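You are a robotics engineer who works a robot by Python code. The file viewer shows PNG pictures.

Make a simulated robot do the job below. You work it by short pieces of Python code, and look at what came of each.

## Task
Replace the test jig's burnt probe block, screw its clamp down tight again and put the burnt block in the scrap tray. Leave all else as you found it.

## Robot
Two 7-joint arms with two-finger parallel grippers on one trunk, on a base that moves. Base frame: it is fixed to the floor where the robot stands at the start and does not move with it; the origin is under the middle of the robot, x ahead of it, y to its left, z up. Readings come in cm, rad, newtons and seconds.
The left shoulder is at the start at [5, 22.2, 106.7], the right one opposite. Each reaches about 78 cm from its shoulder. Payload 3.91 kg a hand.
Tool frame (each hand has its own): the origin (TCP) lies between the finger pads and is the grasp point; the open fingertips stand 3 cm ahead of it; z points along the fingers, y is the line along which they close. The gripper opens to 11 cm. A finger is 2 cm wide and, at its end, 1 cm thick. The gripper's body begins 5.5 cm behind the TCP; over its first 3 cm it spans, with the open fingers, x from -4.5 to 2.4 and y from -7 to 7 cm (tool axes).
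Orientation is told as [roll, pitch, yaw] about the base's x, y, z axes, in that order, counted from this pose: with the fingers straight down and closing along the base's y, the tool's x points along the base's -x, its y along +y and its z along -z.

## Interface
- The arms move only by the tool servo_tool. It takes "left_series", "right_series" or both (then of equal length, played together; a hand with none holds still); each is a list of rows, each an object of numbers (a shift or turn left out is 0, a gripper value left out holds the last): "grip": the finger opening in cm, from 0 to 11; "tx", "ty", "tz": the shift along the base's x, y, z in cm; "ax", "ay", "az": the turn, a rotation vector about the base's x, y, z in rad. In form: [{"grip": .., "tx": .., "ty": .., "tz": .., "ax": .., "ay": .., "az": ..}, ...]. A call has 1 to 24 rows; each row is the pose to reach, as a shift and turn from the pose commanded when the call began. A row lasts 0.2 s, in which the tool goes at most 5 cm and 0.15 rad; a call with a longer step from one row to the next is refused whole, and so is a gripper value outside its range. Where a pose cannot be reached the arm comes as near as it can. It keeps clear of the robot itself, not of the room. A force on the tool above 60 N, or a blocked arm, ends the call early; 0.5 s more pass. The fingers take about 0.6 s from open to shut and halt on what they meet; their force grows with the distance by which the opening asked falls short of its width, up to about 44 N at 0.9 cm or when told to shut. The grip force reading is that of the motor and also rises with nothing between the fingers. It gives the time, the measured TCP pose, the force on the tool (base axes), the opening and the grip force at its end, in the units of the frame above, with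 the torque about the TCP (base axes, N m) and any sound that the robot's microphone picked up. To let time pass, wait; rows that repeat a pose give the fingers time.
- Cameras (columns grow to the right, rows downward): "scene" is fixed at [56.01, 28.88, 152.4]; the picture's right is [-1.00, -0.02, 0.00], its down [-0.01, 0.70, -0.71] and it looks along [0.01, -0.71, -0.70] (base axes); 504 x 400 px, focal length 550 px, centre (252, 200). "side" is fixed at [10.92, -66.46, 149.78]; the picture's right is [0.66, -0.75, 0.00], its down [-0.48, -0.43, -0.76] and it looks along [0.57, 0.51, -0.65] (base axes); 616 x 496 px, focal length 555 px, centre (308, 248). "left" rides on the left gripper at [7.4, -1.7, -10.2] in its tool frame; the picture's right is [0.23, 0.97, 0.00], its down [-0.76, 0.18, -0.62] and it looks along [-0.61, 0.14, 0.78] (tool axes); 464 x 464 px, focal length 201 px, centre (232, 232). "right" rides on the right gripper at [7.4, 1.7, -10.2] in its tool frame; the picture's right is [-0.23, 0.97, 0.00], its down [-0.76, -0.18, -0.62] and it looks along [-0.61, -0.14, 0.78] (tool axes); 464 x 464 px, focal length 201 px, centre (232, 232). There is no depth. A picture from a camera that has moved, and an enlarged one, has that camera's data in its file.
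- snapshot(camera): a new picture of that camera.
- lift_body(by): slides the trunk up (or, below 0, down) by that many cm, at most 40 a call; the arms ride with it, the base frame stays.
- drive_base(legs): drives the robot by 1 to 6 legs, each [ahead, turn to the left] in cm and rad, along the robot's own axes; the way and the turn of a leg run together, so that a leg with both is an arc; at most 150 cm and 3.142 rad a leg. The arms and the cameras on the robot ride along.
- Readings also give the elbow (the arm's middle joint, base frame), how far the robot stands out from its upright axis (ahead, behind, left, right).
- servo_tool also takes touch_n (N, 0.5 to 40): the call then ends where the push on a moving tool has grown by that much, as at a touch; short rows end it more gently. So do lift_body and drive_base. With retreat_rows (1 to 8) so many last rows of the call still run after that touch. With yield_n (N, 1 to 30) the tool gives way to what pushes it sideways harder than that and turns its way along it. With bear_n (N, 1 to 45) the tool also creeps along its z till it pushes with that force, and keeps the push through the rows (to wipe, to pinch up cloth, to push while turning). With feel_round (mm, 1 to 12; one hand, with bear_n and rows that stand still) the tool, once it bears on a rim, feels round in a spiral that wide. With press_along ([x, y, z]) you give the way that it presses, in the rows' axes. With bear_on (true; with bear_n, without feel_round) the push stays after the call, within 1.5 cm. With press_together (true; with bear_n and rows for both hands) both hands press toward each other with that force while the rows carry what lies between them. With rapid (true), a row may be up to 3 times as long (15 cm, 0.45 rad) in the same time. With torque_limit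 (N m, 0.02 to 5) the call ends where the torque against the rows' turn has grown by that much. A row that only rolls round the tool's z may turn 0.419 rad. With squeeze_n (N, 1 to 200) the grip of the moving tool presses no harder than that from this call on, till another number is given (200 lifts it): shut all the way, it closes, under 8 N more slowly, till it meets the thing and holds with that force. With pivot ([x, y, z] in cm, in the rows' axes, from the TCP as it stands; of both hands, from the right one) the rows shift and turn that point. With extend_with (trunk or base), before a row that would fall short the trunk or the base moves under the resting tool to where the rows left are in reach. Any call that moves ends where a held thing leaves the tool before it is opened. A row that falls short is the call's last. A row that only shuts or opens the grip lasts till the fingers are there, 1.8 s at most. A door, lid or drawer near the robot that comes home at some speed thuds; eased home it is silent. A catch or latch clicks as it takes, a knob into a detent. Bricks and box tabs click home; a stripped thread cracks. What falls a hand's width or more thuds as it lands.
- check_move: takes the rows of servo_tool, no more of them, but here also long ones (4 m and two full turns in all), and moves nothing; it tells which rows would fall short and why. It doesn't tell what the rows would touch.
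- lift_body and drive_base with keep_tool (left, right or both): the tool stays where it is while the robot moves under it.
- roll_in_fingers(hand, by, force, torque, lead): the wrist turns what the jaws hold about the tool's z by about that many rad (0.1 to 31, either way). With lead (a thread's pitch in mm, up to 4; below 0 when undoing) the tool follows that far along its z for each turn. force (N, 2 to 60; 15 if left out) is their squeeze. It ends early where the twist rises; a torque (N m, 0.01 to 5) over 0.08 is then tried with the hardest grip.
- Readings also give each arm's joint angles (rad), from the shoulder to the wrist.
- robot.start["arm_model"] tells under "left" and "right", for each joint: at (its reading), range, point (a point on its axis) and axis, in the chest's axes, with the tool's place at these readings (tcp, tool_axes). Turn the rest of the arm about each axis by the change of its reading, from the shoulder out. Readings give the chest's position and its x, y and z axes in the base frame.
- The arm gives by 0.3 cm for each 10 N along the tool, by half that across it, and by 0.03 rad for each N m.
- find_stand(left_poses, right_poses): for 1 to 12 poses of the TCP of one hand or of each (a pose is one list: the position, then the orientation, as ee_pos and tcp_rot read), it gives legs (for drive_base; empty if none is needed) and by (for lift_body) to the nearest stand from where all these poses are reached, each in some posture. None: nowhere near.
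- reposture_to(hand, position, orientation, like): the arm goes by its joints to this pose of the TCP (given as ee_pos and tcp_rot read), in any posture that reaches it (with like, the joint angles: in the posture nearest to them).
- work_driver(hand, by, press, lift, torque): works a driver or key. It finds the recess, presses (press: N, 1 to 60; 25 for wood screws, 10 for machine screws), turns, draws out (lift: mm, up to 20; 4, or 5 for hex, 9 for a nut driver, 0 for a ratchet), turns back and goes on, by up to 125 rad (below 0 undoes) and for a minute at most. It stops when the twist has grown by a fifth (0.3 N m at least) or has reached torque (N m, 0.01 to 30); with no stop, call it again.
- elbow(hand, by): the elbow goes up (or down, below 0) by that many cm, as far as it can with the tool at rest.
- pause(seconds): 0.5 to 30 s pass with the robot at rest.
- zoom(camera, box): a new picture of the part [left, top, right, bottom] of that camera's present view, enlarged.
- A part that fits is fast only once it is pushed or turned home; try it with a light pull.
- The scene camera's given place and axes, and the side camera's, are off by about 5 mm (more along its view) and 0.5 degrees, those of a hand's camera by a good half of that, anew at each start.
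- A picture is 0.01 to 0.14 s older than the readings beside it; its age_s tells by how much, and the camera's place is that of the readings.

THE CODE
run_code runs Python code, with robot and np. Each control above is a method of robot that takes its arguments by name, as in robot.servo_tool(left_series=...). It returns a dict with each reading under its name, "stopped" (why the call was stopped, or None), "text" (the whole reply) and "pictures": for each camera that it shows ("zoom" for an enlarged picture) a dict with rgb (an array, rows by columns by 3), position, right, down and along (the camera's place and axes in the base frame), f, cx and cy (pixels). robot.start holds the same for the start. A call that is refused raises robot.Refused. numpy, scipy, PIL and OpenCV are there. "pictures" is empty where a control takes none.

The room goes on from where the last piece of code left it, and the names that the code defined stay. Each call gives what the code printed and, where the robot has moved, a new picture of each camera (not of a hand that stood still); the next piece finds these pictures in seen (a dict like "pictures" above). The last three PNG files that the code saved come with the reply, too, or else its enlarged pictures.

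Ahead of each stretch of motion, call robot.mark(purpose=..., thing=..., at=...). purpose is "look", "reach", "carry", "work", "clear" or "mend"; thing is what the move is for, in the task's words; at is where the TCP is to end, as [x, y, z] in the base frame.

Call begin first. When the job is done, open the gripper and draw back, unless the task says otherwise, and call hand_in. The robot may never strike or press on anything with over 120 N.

Request:
begin()

```text
The code runs in /workdir/runs/start0.
clock: 0.0
left_ee_pos: [34.21, 0.61, 101.51]
left_tcp_rot: [0.001, -0.001, 0.001]
left_wrist_force: [0.2, -0.4, -0.9]
left_torque: [-0.01, -0.04, 0.02]
left_finger_gap: 10.99
left_finger_force: 0.0
left_joint angles: [1.805, 0.284, -1.349, 1.834, -1.272, 1.782, -1.536]
left_elbow: [33.22, 28.63, 114.0]
right_ee_pos: [37.84, -30.14, 100.41]
right_tcp_rot: [0.0, 0.0, 0.002]
right_wrist_force: [0.3, 0.3, 0.4]
right_torque: [0.01, 0.03, 0.0]
right_finger_gap: 11.01
right_finger_force: 0.0
right_joint angles: [-0.351, 2.255, 0.456, 1.955, -0.967, 1.358, -2.546]
right_elbow: [13.23, -44.58, 124.02]
trunk travel left (down, up): [-30.9, 17.3]
robot x, y, heading: [-0.52, 0.17, 0.001]
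stands out: [42.5, 29.3, 34.4, 52.2]
chest position: [0.01, -0.07, 106.79]
chest axes: [[1.0, 0.0, 0.0], [0.0, 1.0, 0.0], [0.0, 0.0, 1.0]]
at 0 s; pictures: scene, right, left, side
```

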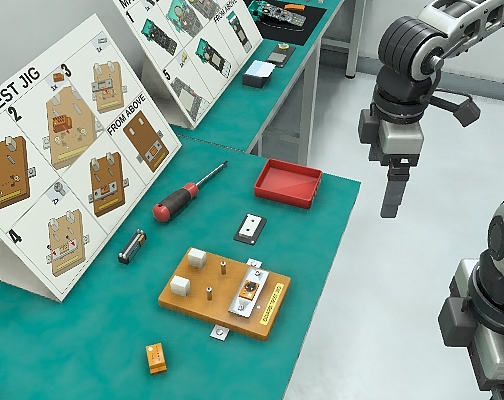

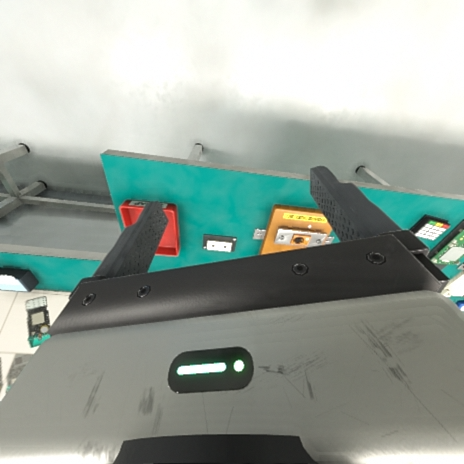

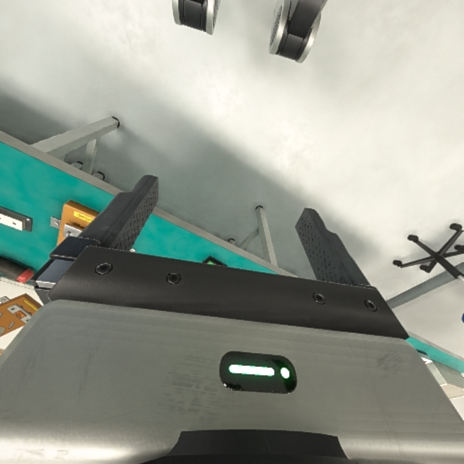

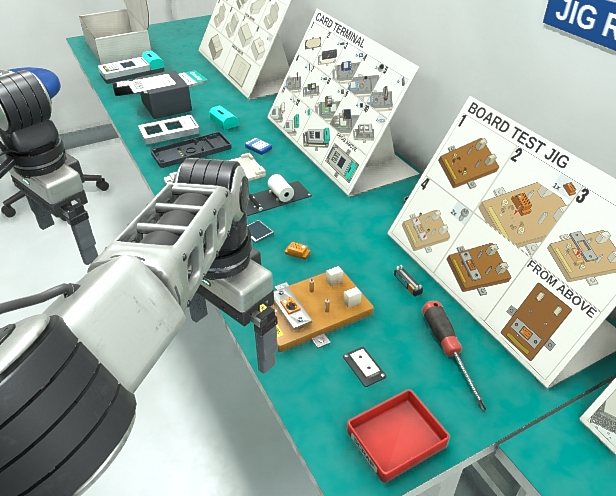

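```python
from PIL import Image
import numpy as np
def save(p,name,scale=1):
    im=Image.fromarray(np.asarray(p['rgb']).astype(np.uint8))
    if scale!=1: im=im.resize((int(im.width*scale),int(im.height*scale)),Image.LANCZOS)
    im.save(name)
def zm(cam,box,name,scale=1):
    r=robot.zoom(camera=cam,box=box); p=r['pictures']['zoom']; save(p,name,scale); return p
a=zm('side',[385,90,616,390],'a.png')
b=zm('scene',[150,230,300,350],'b.png')
c=zm('scene',[0,10,190,310],'c.png')
print(a['rgb'].shape,b['rgb'].shape,{k:v for k,v in b.items() if k!='rgb'})
print(robot.start.keys())
```

```text
(496, 616, 3) (400, 504, 3) {'position': array([ 56.01,  28.88, 152.4 ]), 'right': array([-0.9999, -0.0157,  0.    ]), 'down': array([-0.0111,  0.7034, -0.7107]), 'along': array([ 0.0112, -0.7106, -0.7035]), 'f': 1831.7, 'cx': 342.0, 'cy': -100.0, 'age_s': 0.099}
dict_keys(['stopped', 'text', 'clock', 'left_ee_pos', 'left_tcp_rot', 'left_wrist_force', 'left_torque', 'left_finger_gap', 'left_finger_force', 'left_joint angles', 'left_elbow', 'right_ee_pos', 'right_tcp_rot', 'right_wrist_force', 'right_torque', 'right_finger_gap', 'right_finger_force', 'right_joint angles', 'right_elbow', 'trunk travel left (down, up)', 'robot x, y, heading', 'stands out', 'chest position', 'chest axes', 'pictures', 'arm_model'])
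at 0 s; pictures: a.png, b.png, c.png
```

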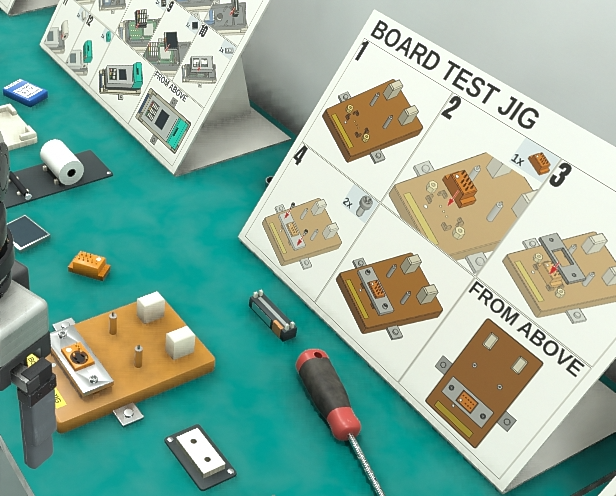

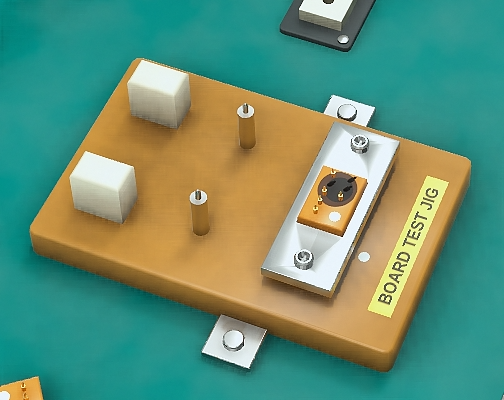

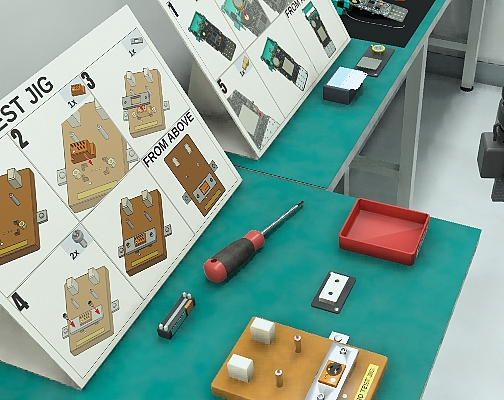

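```python
a=zm('side',[470,150,590,250],'a.png',1.6)
b=zm('side',[530,190,616,300],'b.png',1.6)
c=zm('side',[395,170,515,300],'c.png',1.6)
```

```text
at 0 s; pictures: a.png, b.png, c.png
```

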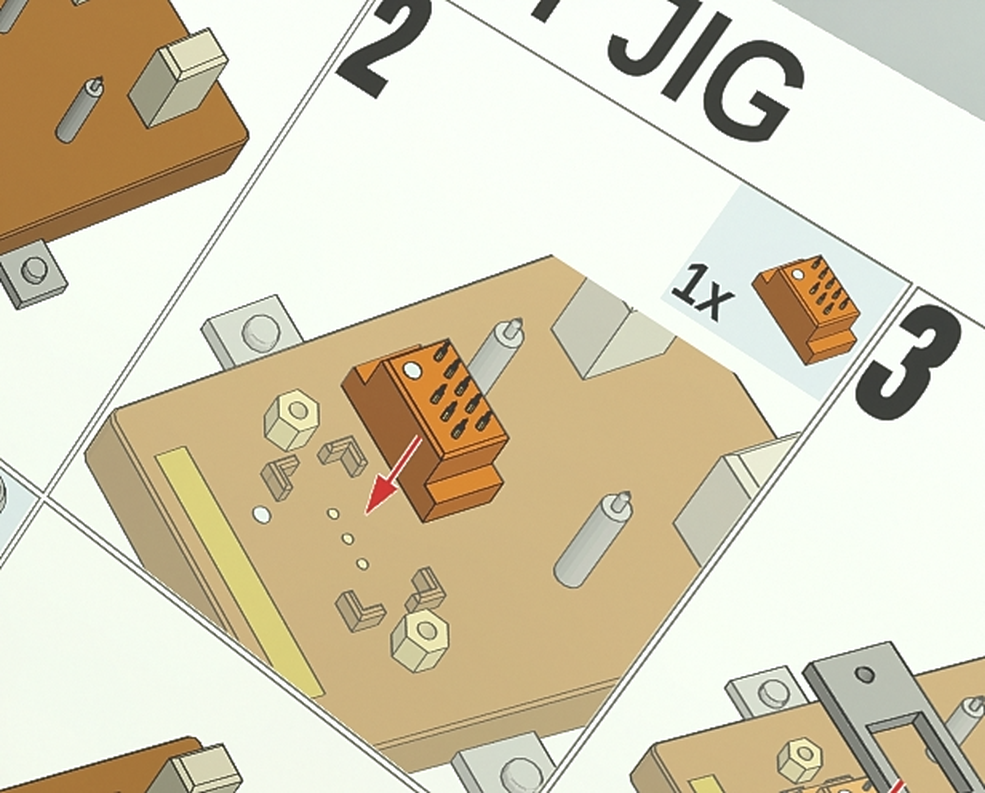

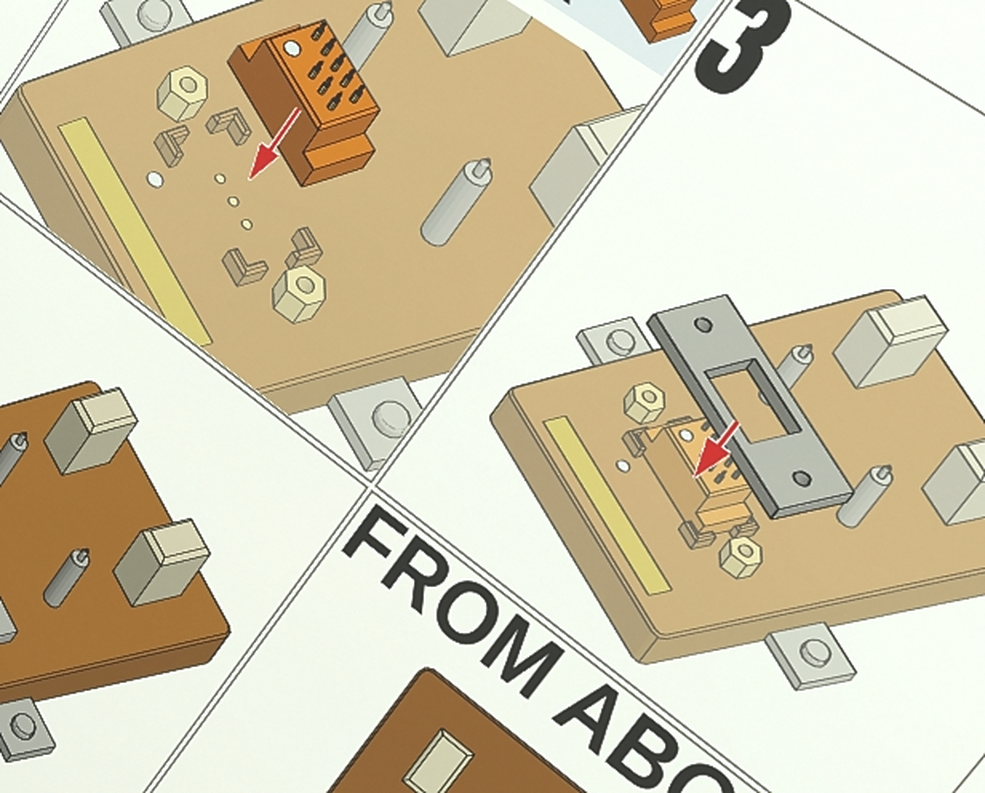

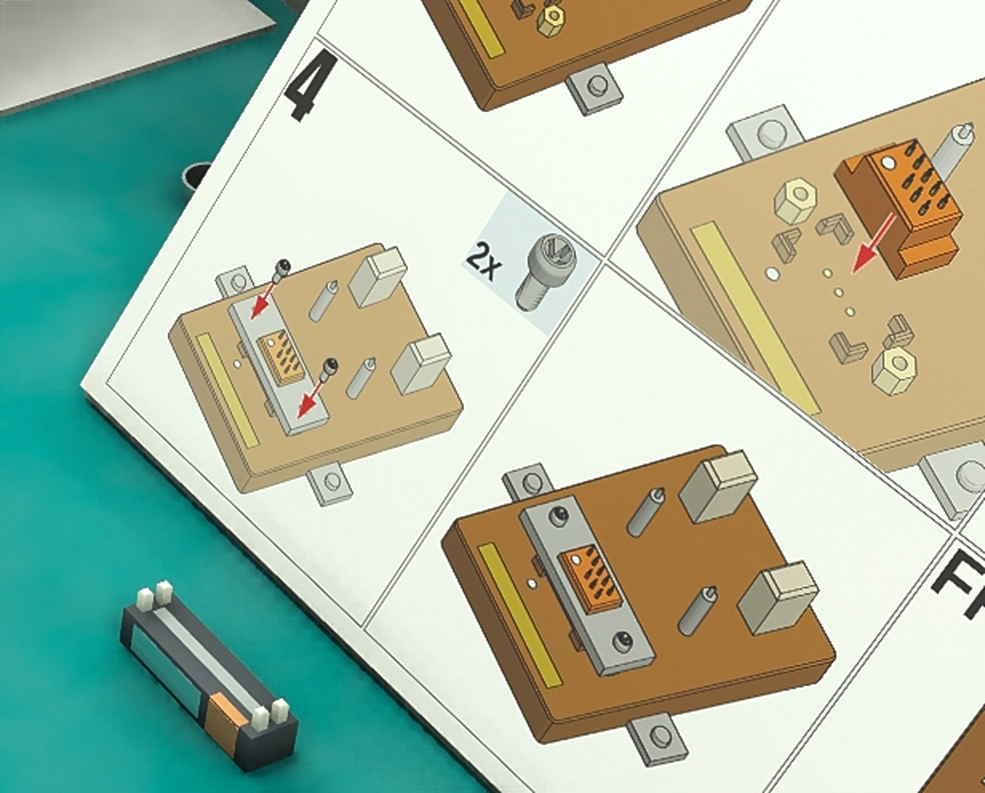

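```python
a=zm('scene',[210,258,294,325],'a.png',2)
b=zm('scene',[115,325,199,392],'b.png',2)
c=zm('scene',[205,195,289,262],'c.png',2)
```

```text
at 0 s; pictures: a.png, b.png, c.png
```

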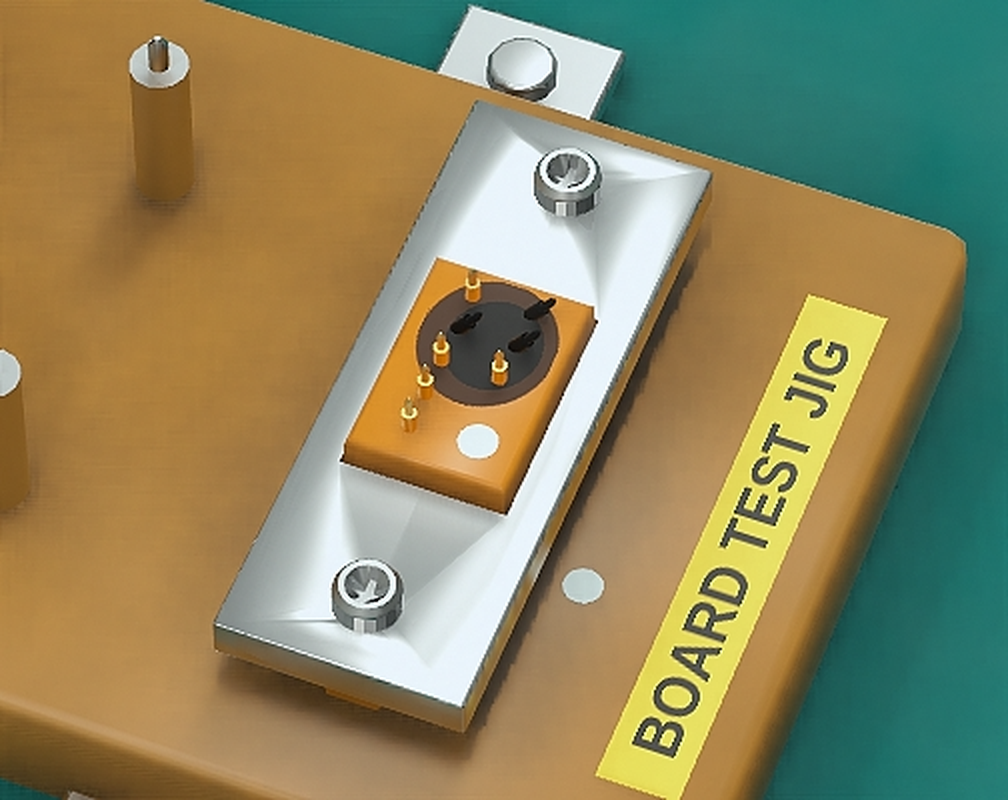

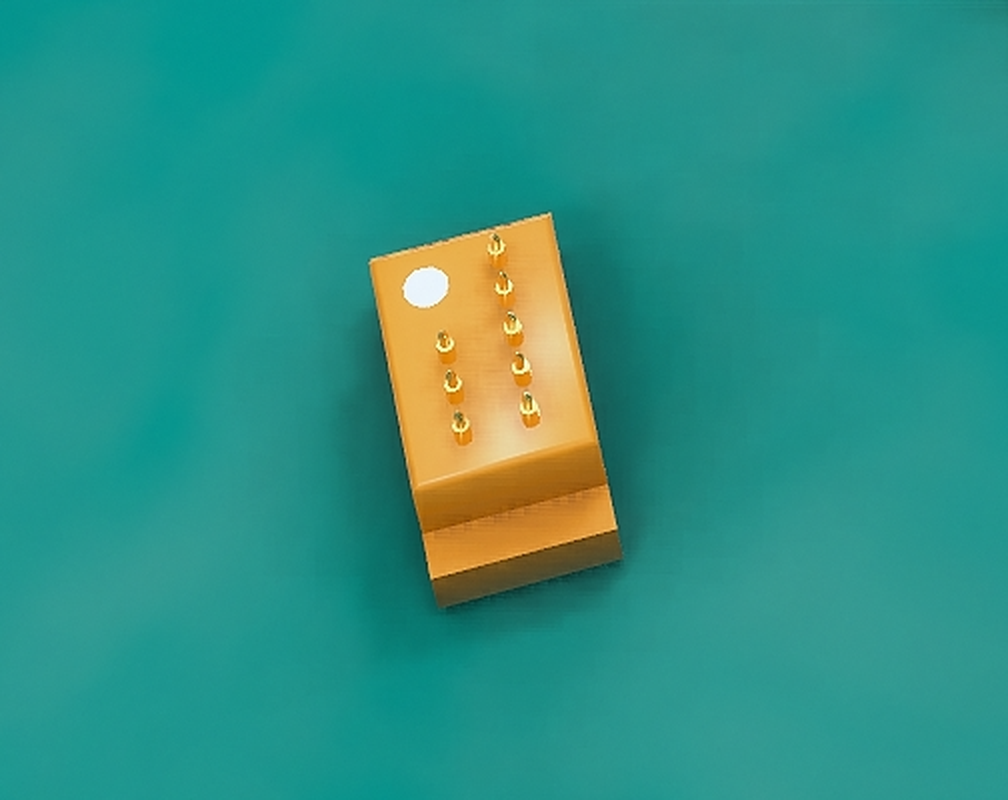

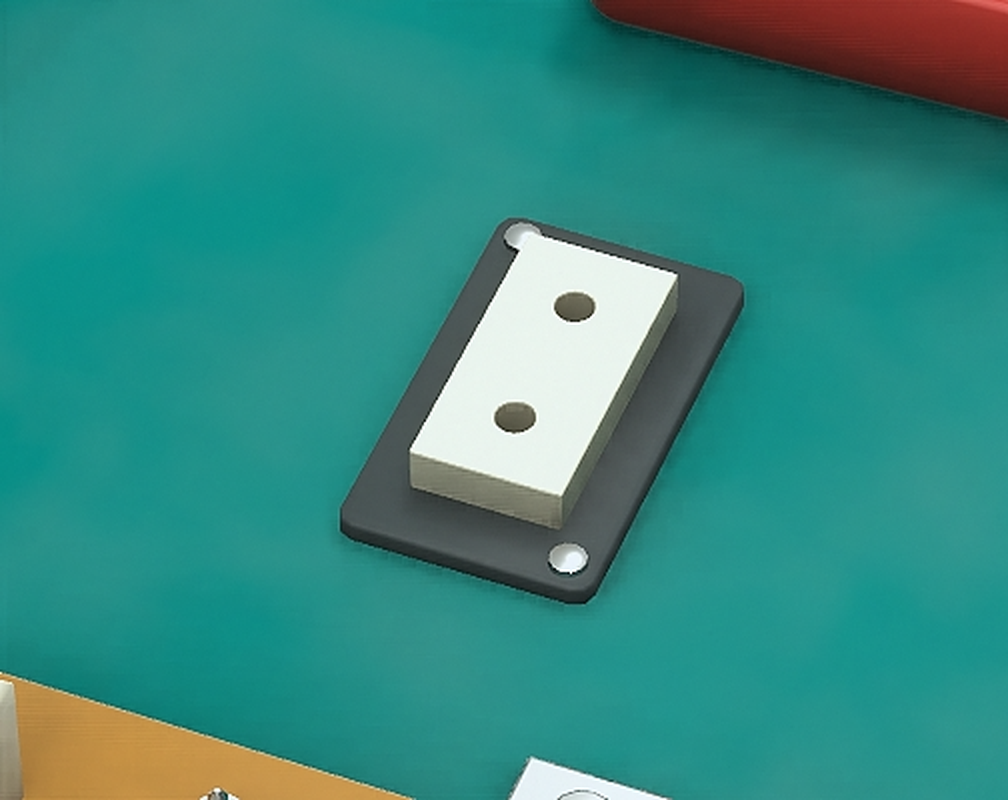

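```python
a=zm('scene',[140,150,240,230],'a.png',2)
b=zm('side',[400,285,520,420],'b.png',1.6)
c=zm('side',[335,375,465,490],'c.png',1.6)
```

```text
at 0 s; pictures: a.png, b.png, c.png
```

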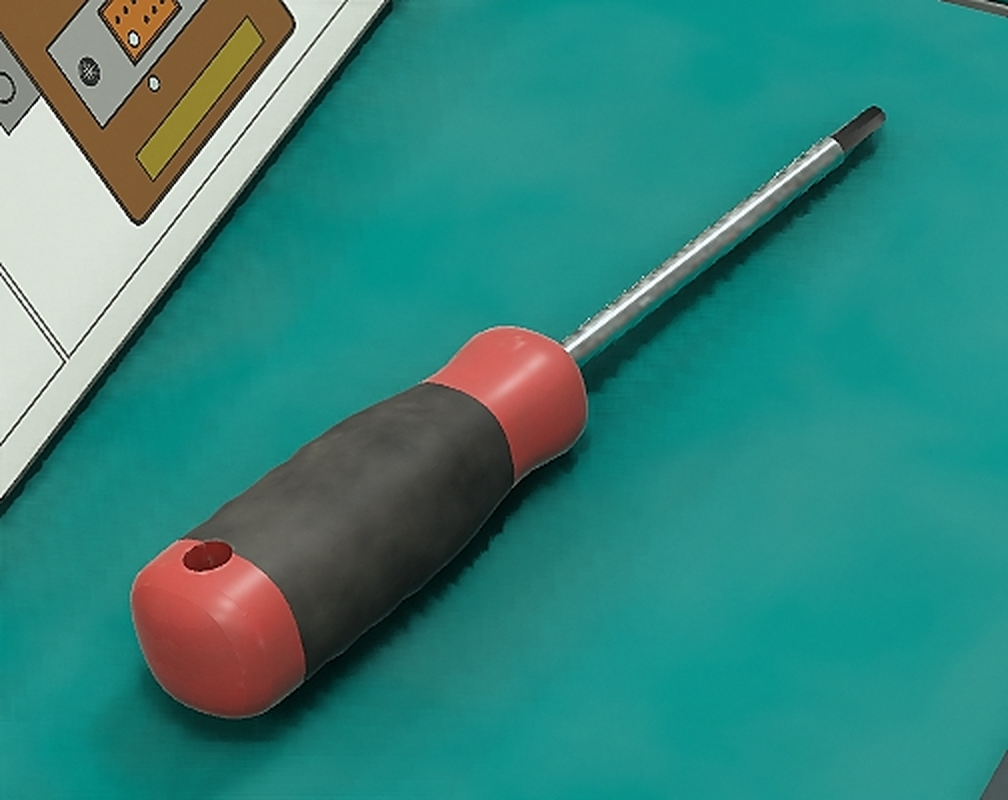

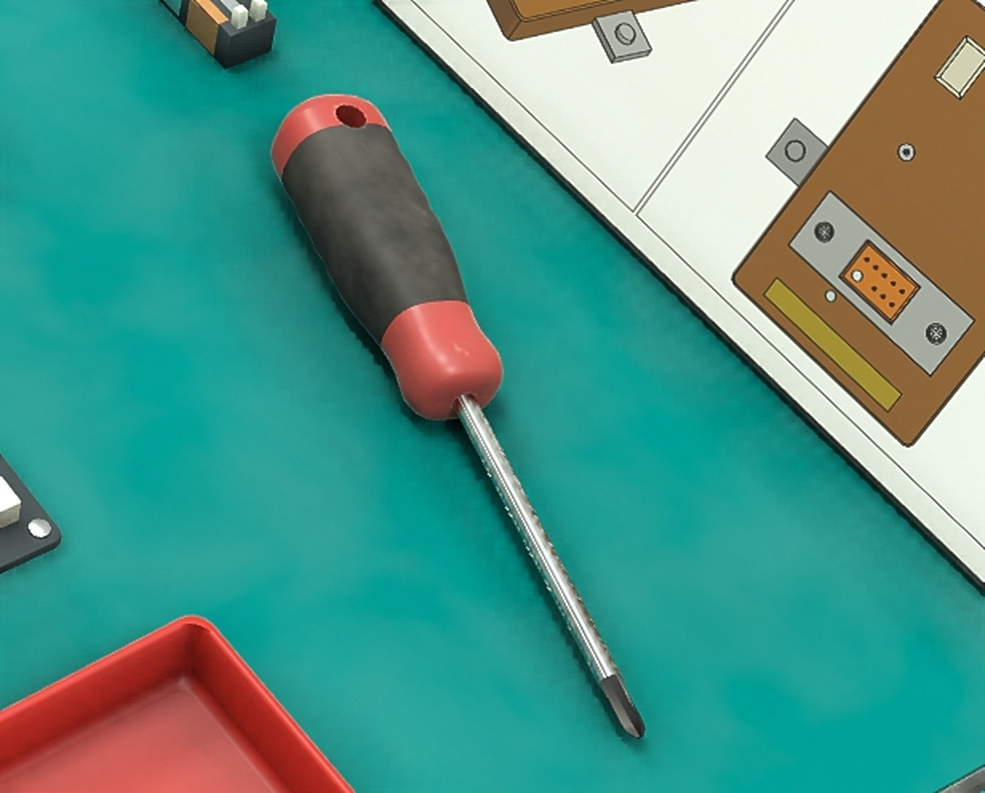

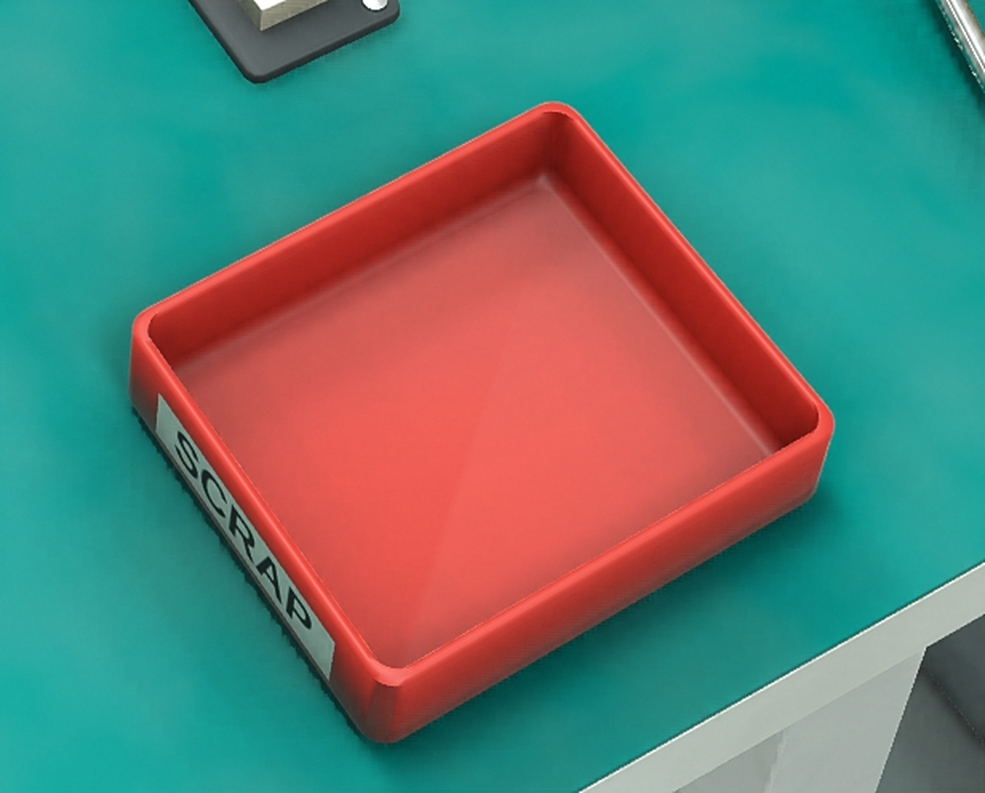

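```python
a=zm('side',[455,385,505,425],'a.png',1.3)
b=zm('scene',[100,215,170,275],'b.png',1.6)
c=zm('side',[480,255,610,375],'c.png',1.6)
```

```text
at 0 s; pictures: a.png, b.png, c.png
```

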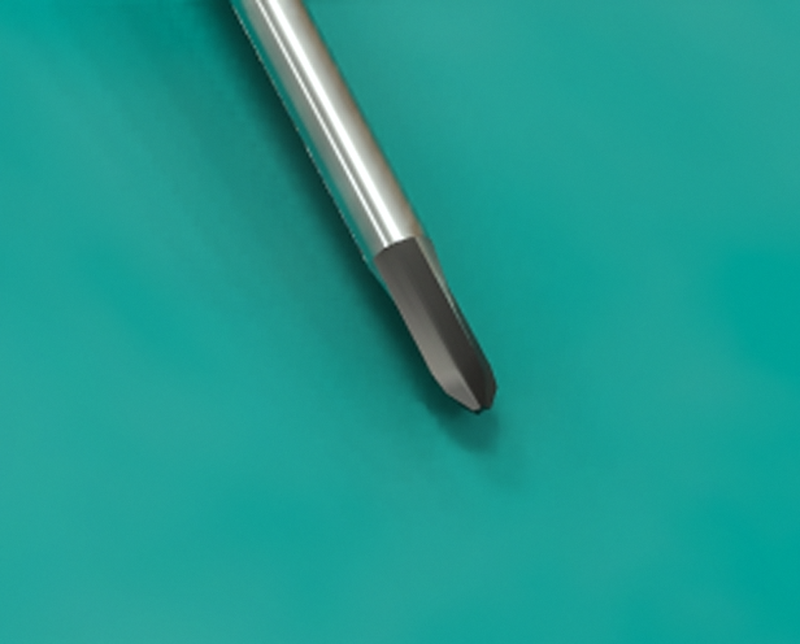

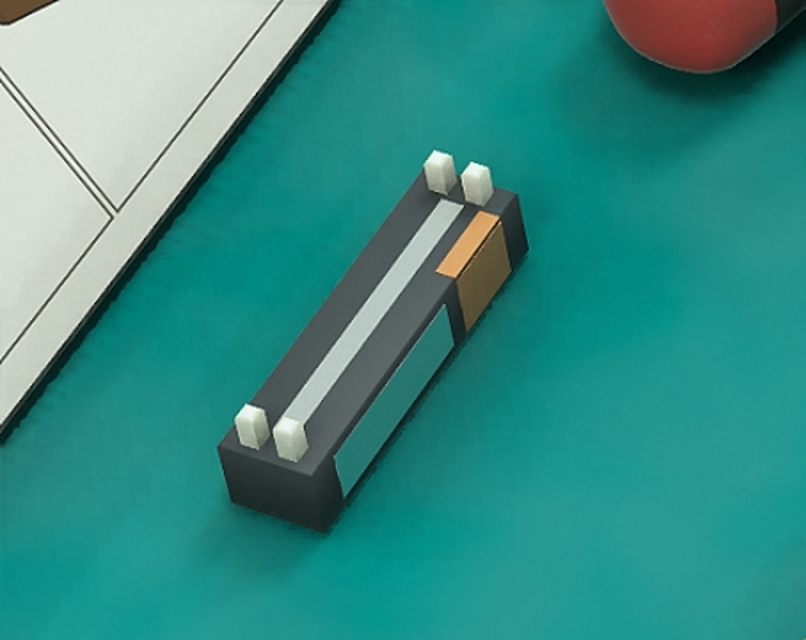

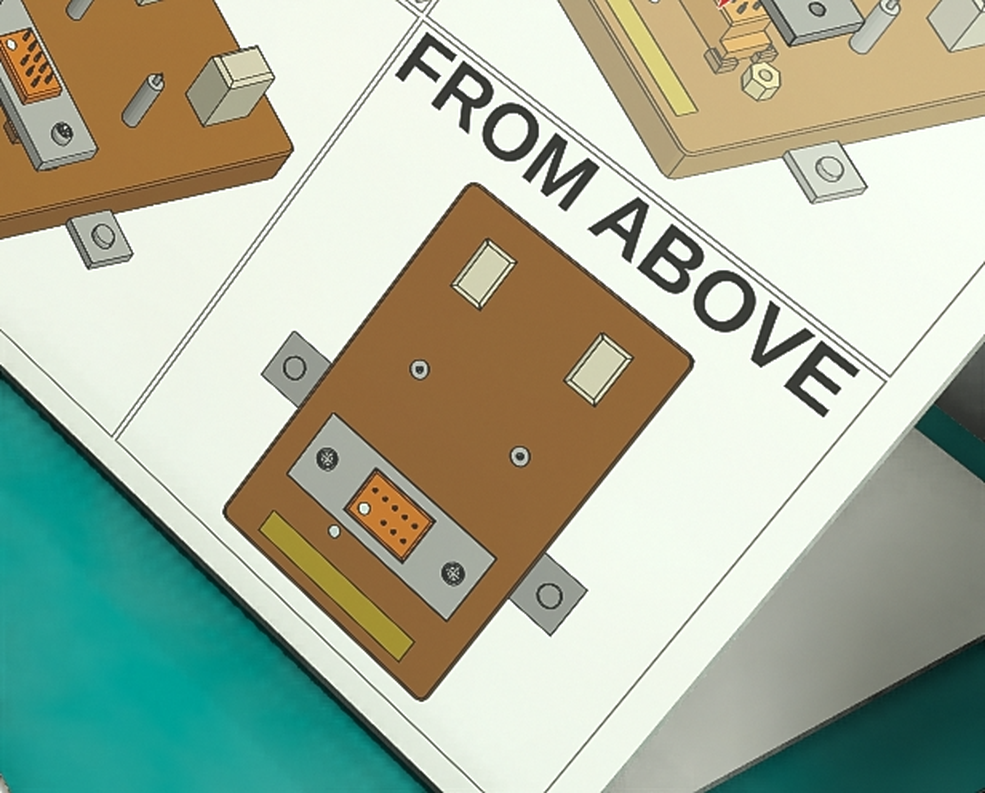

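```python
Z={}
def zc(cam,cx,cy,k=6,name=None,scale=None):
    W,H={'scene':(504,400),'side':(616,496),'left':(464,464),'right':(464,464)}[cam]
    w,h=W/k,H/k
    box=[cx-w/2,cy-h/2,cx+w/2,cy+h/2]
    box=[int(round(v)) for v in box]
    r=robot.zoom(camera=cam,box=box); p=r['pictures']['zoom']; p['cam']=cam
    if scale is None: scale=2
    p['scale']=scale
    if name: save(p,name+'.png',scale); Z[name]=p
    return p
zc('side',297,305,6,'s_jig')
zc('side',297,250,6,'s_blk')
zc('side',350,360,6,'s_rest')
for n in Z: print(n,{k:v for k,v in Z[n].items() if k!='rgb'})
for c in robot.start['pictures']: print(c,{k:v for k,v in robot.start['pictures'][c].items() if k!='rgb'})
print(robot.start['arm_model'])
```

```text
s_jig {'position': array([ 10.92, -66.46, 149.78]), 'right': array([ 0.6616, -0.7498,  0.    ]), 'down': array([-0.4845, -0.4275, -0.7632]), 'along': array([ 0.5723,  0.505 , -0.6461]), 'f': 3352.5, 'cx': 374.4, 'cy': -96.2, 'age_s': 0.121, 'cam': 'side', 'scale': 2}
s_blk {'position': array([ 10.92, -66.46, 149.78]), 'right': array([ 0.6616, -0.7498,  0.    ]), 'down': array([-0.4845, -0.4275, -0.7632]), 'along': array([ 0.5723,  0.505 , -0.6461]), 'f': 3352.5, 'cx': 374.4, 'cy': 235.9, 'age_s': 0.121, 'cam': 'side', 'scale': 2}
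s_rest {'position': array([ 10.92, -66.46, 149.78]), 'right': array([ 0.6616, -0.7498,  0.    ]), 'down': array([-0.4845, -0.4275, -0.7632]), 'along': array([ 0.5723,  0.505 , -0.6461]), 'f': 3352.5, 'cx': 54.4, 'cy': -428.4, 'age_s': 0.121, 'cam': 'side', 'scale': 2}
scene {'position': array([ 56.01,  28.88, 152.4 ]), 'right': array([-0.9999, -0.0157,  0.    ]), 'down': array([-0.0111,  0.7034, -0.7107]), 'along': array([ 0.0112, -0.7106, -0.7035]), 'f': 549.5, 'cx': 252.0, 'cy': 200.0, 'age_s': 0.099}
right {'position': array([ 30.41, -28.46, 110.66]), 'right': array([2.274e-01, 9.738e-01, 3.000e-04]), 'down': array([ 0.7626, -0.1783,  0.6218]), 'along': array([ 0.6055, -0.1411, -0.7833]), 'f': 201.0, 'cx': 232.0, 'cy': 232.0, 'age_s': 0.114}
left {'position': array([ 26.85,  -1.13, 111.72]), 'right': array([-2.273e-01,  9.739e-01, -3.000e-04]), 'down': array([0.7624, 0.1782, 0.6221]), 'along': array([ 0.6059,  0.1412, -0.7829]), 'f': 201.0, 'cx': 232.0, 'cy': 232.0, 'age_s': 0.132}
side {'position': array([ 10.92, -66.46, 149.78]), 'right': array([ 0.6616, -0.7498,  0.    ]), 'down': array([-0.4845, -0.4275, -0.7632]), 'along': array([ 0.5723,  0.505 , -0.6461]), 'f': 555.1, 'cx': 308.0, 'cy': 248.0, 'age_s': 0.121}
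{'left': {'at': [1.8045, 0.28536, -1.34984, 1.83434, -1.27322, 1.78163, -1.53537], 'range': [[-1.15192, 2.96706], [-0.40143, 2.56563], [-2.56563, 2.56563], [0.03491, 2.51327], [-2.86234, 2.86234], [-2.00713, 2.00713], [-3.00197, 3.00197]], 'point': [[5.0, 15.78, 0.0], [5.0, 22.22, 0.0], [13.33, 24.74, 1.98], [33.21, 28.73, 7.17], [34.81, 19.78, 9.67], [34.14, 0.64, 13.77], [34.14, 0.64, 8.27]], 'axis': [[0.0, -1.0, 0.0], [-0.2316, 0.0, 0.9728], [-0.9335, -0.2815, -0.2223], [0.286, -0.2103, -0.9349], [0.0342, 0.9773, -0.2093], [0.9994, -0.035, -0.0001], [0.0001, 0.0, 1.0]], 'slides': [False, False, False, False, False, False, False], 'tcp': [34.14, 0.64, -5.23], 'tool_axes': [[-1.0, -0.0003, 0.0001], [-0.0003, 1.0, 0.0], [-0.0001, 0.0, -1.0]]}, 'right': {'at': [-0.35046, 2.25444, 0.45623, 1.95529, -0.96744, 1.35839, -2.54556], 'range': [[-1.15192, 2.96706], [-0.40143, 2.56563], [-2.56563, 2.56563], [0.03491, 2.51327], [-2.86234, 2.86234], [-2.00713, 2.00713], [-3.00197, 3.00197]], 'point': [[5.0, -15.78, 0.0], [5.0, -22.22, 0.0], [6.94, -29.15, 5.3], [13.37, -44.74, 17.68], [21.95, -40.91, 16.84], [37.79, -30.17, 12.72], [37.79, -30.17, 7.22]], 'axis': [[0.0, -1.0, 0.0], [-0.9392, 0.0, 0.3433], [0.2168, -0.7753, 0.5932], [-0.1748, 0.567, 0.805], [0.809, 0.5487, -0.2108], [-0.5613, 0.8276, 0.0001], [0.0, 0.0, -1.0]], 'slides': [False, False, False, False, False, False, False], 'tcp': [37.79, -30.17, -6.28], 'tool_axes': [[-1.0, -0.0001, 0.0], [-0.0001, 1.0, 0.0], [0.0, 0.0, -1.0]]}}
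at 0 s; pictures: s_jig.png, s_blk.png, s_rest.png
```

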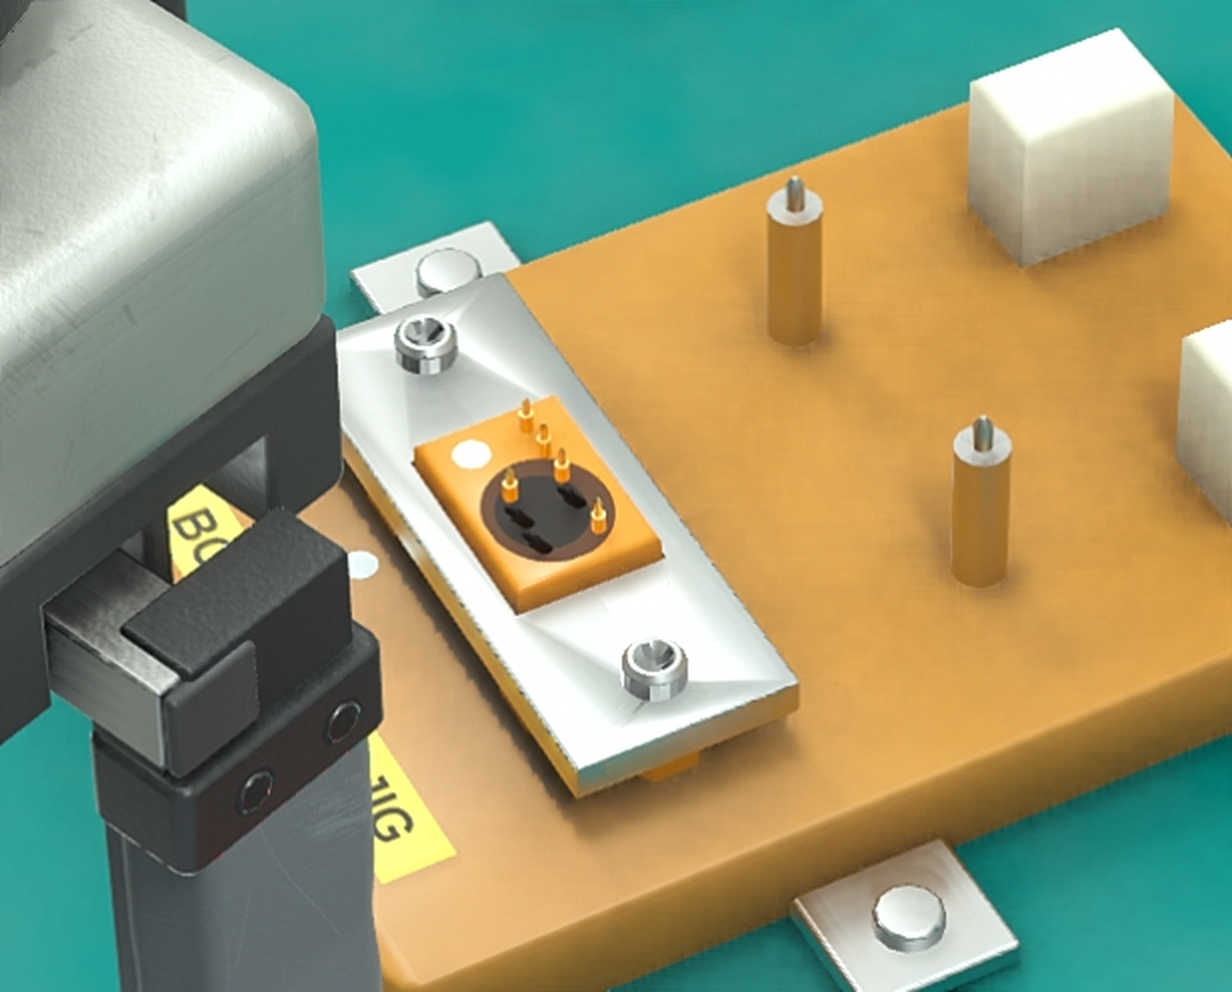

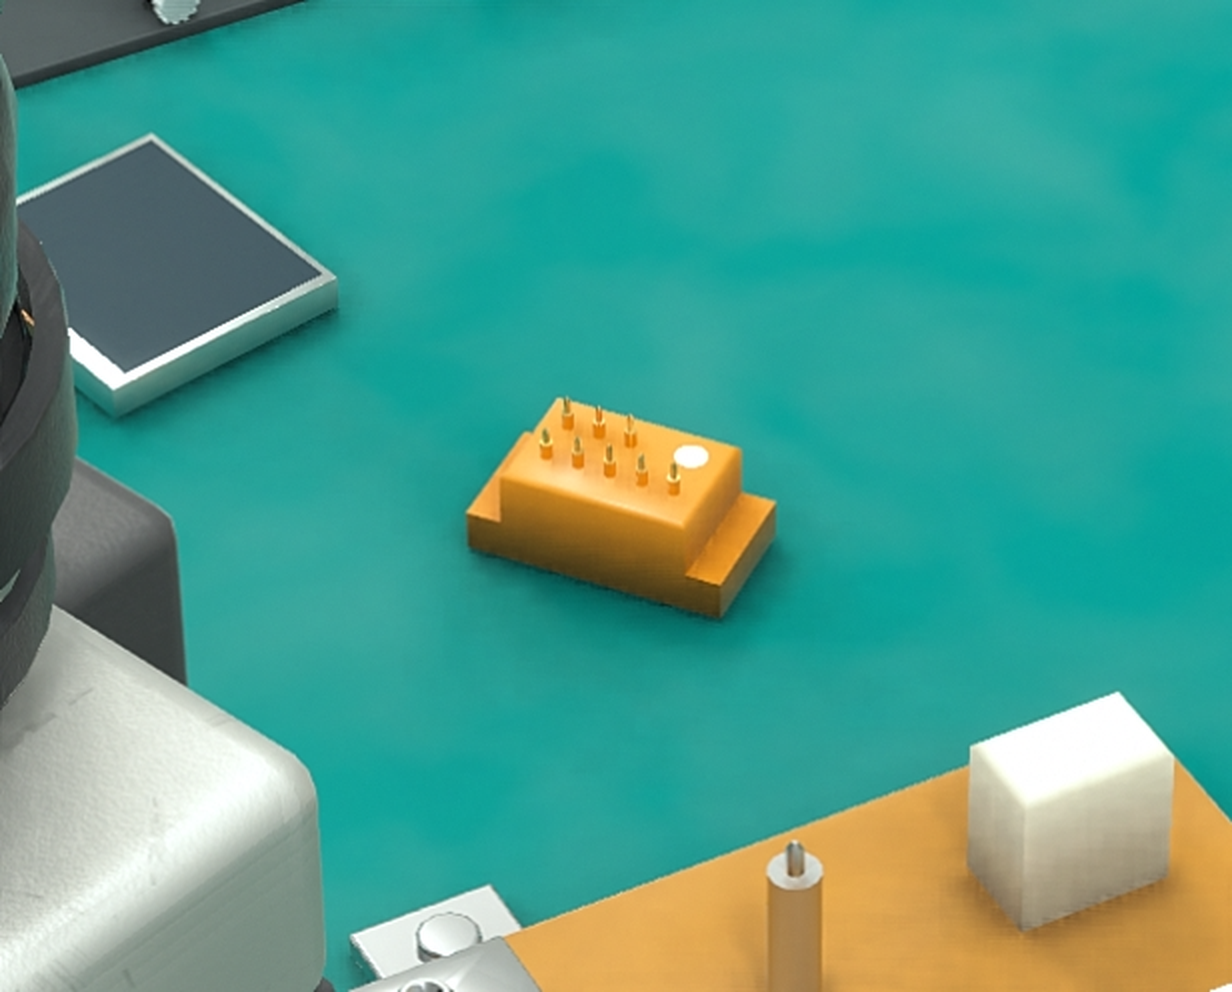

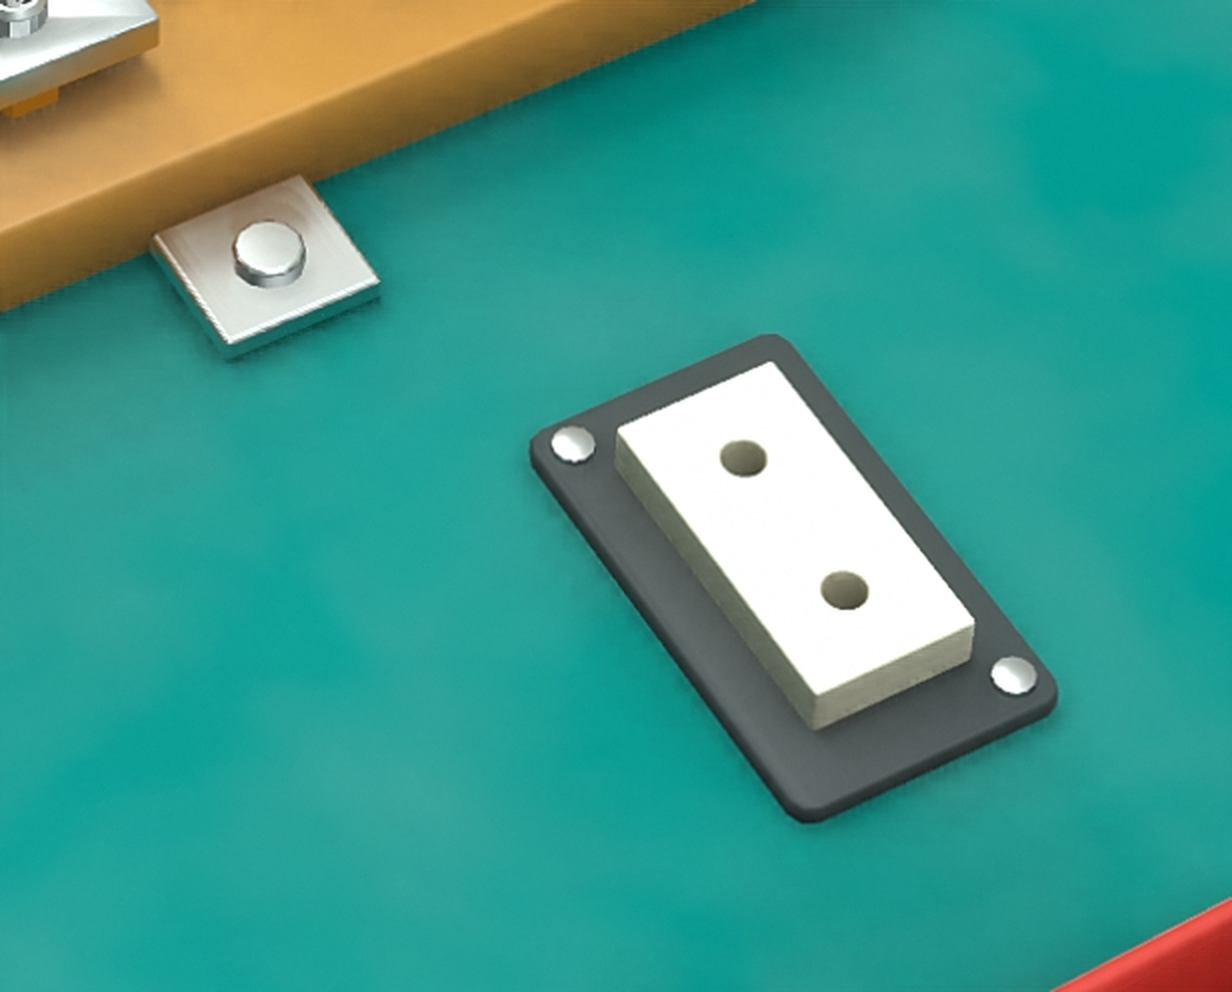

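```python
def zb(cam,box,name,scale=2,show=True):
    r=robot.zoom(camera=cam,box=box); p=r['pictures']['zoom']; p['cam']=cam; p['scale']=scale; Z[name]=p
    if show: save(p,name+'.png',scale)
    return p
zb('scene',[210,258,294,325],'c_jig',show=False)
zb('scene',[115,325,199,392],'c_blk',show=False)
zb('scene',[205,195,289,262],'c_rest',show=False)
zb('scene',[140,150,240,230],'c_drv',show=False)
zb('side',[400,285,520,420],'s_drv',1.6,show=False)
zb('side',[335,375,465,490],'s_tray',1.6,show=False)
zc('scene',395,188,5,'c_rf')
zc('side',255,335,5,'s_rf')
zc('side',70,225,5,'s_lf')
```

```text
at 0 s; pictures: c_rf.png, s_rf.png, s_lf.png
```

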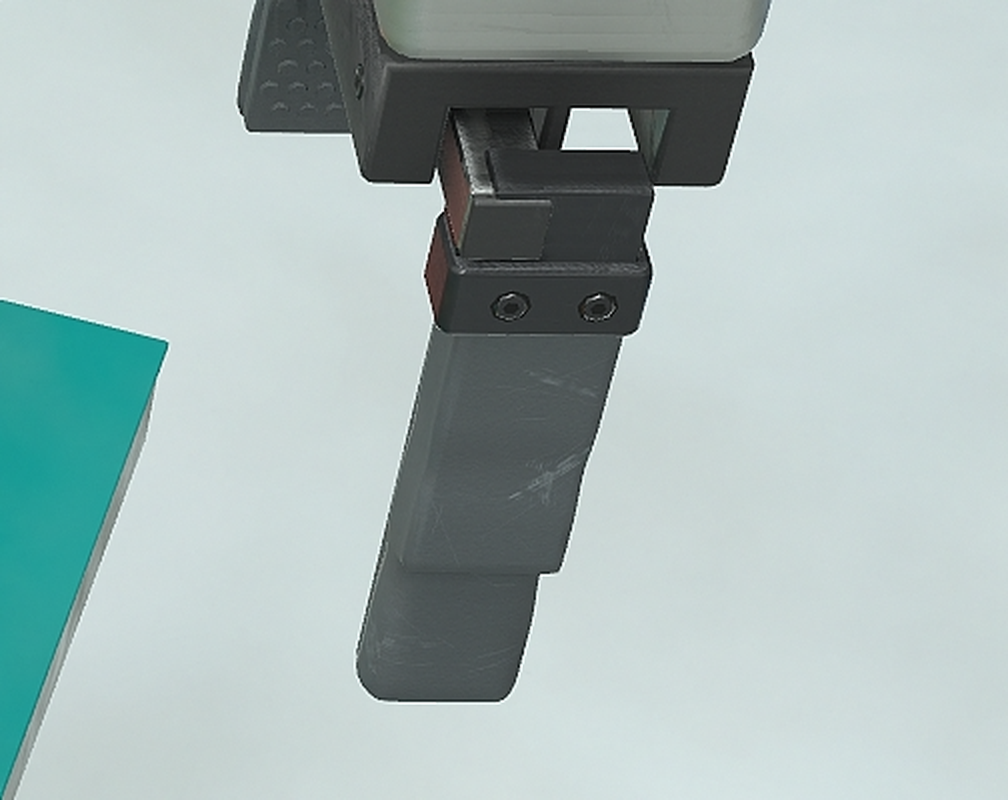

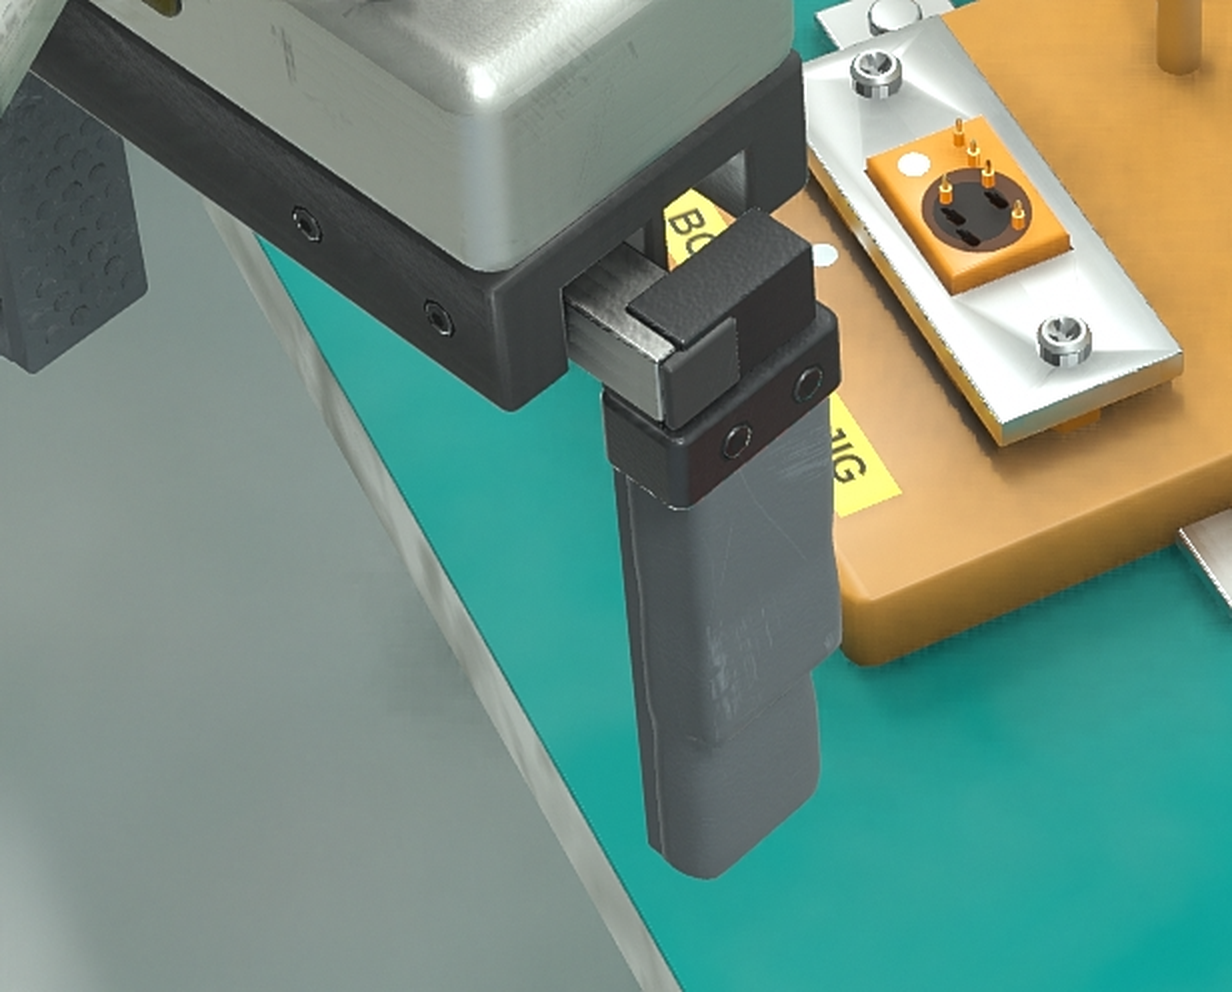

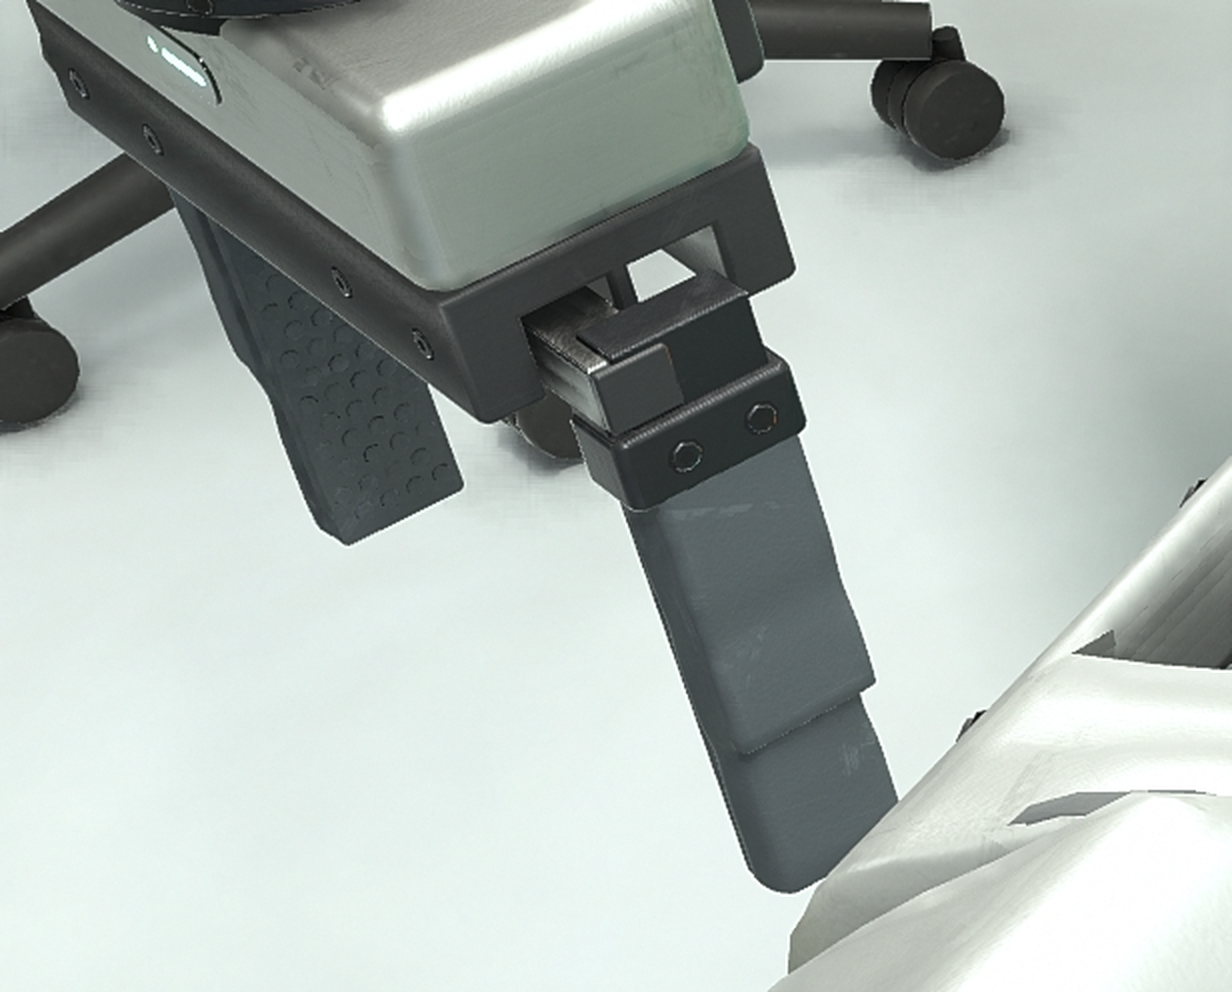

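```python
zc('right',300,215,4,'r_jig')
zc('right',185,235,4,'r_rest')
zc('right',340,235,3,'r_f')
```

```text
at 0 s; pictures: r_jig.png, r_rest.png, r_f.png
```

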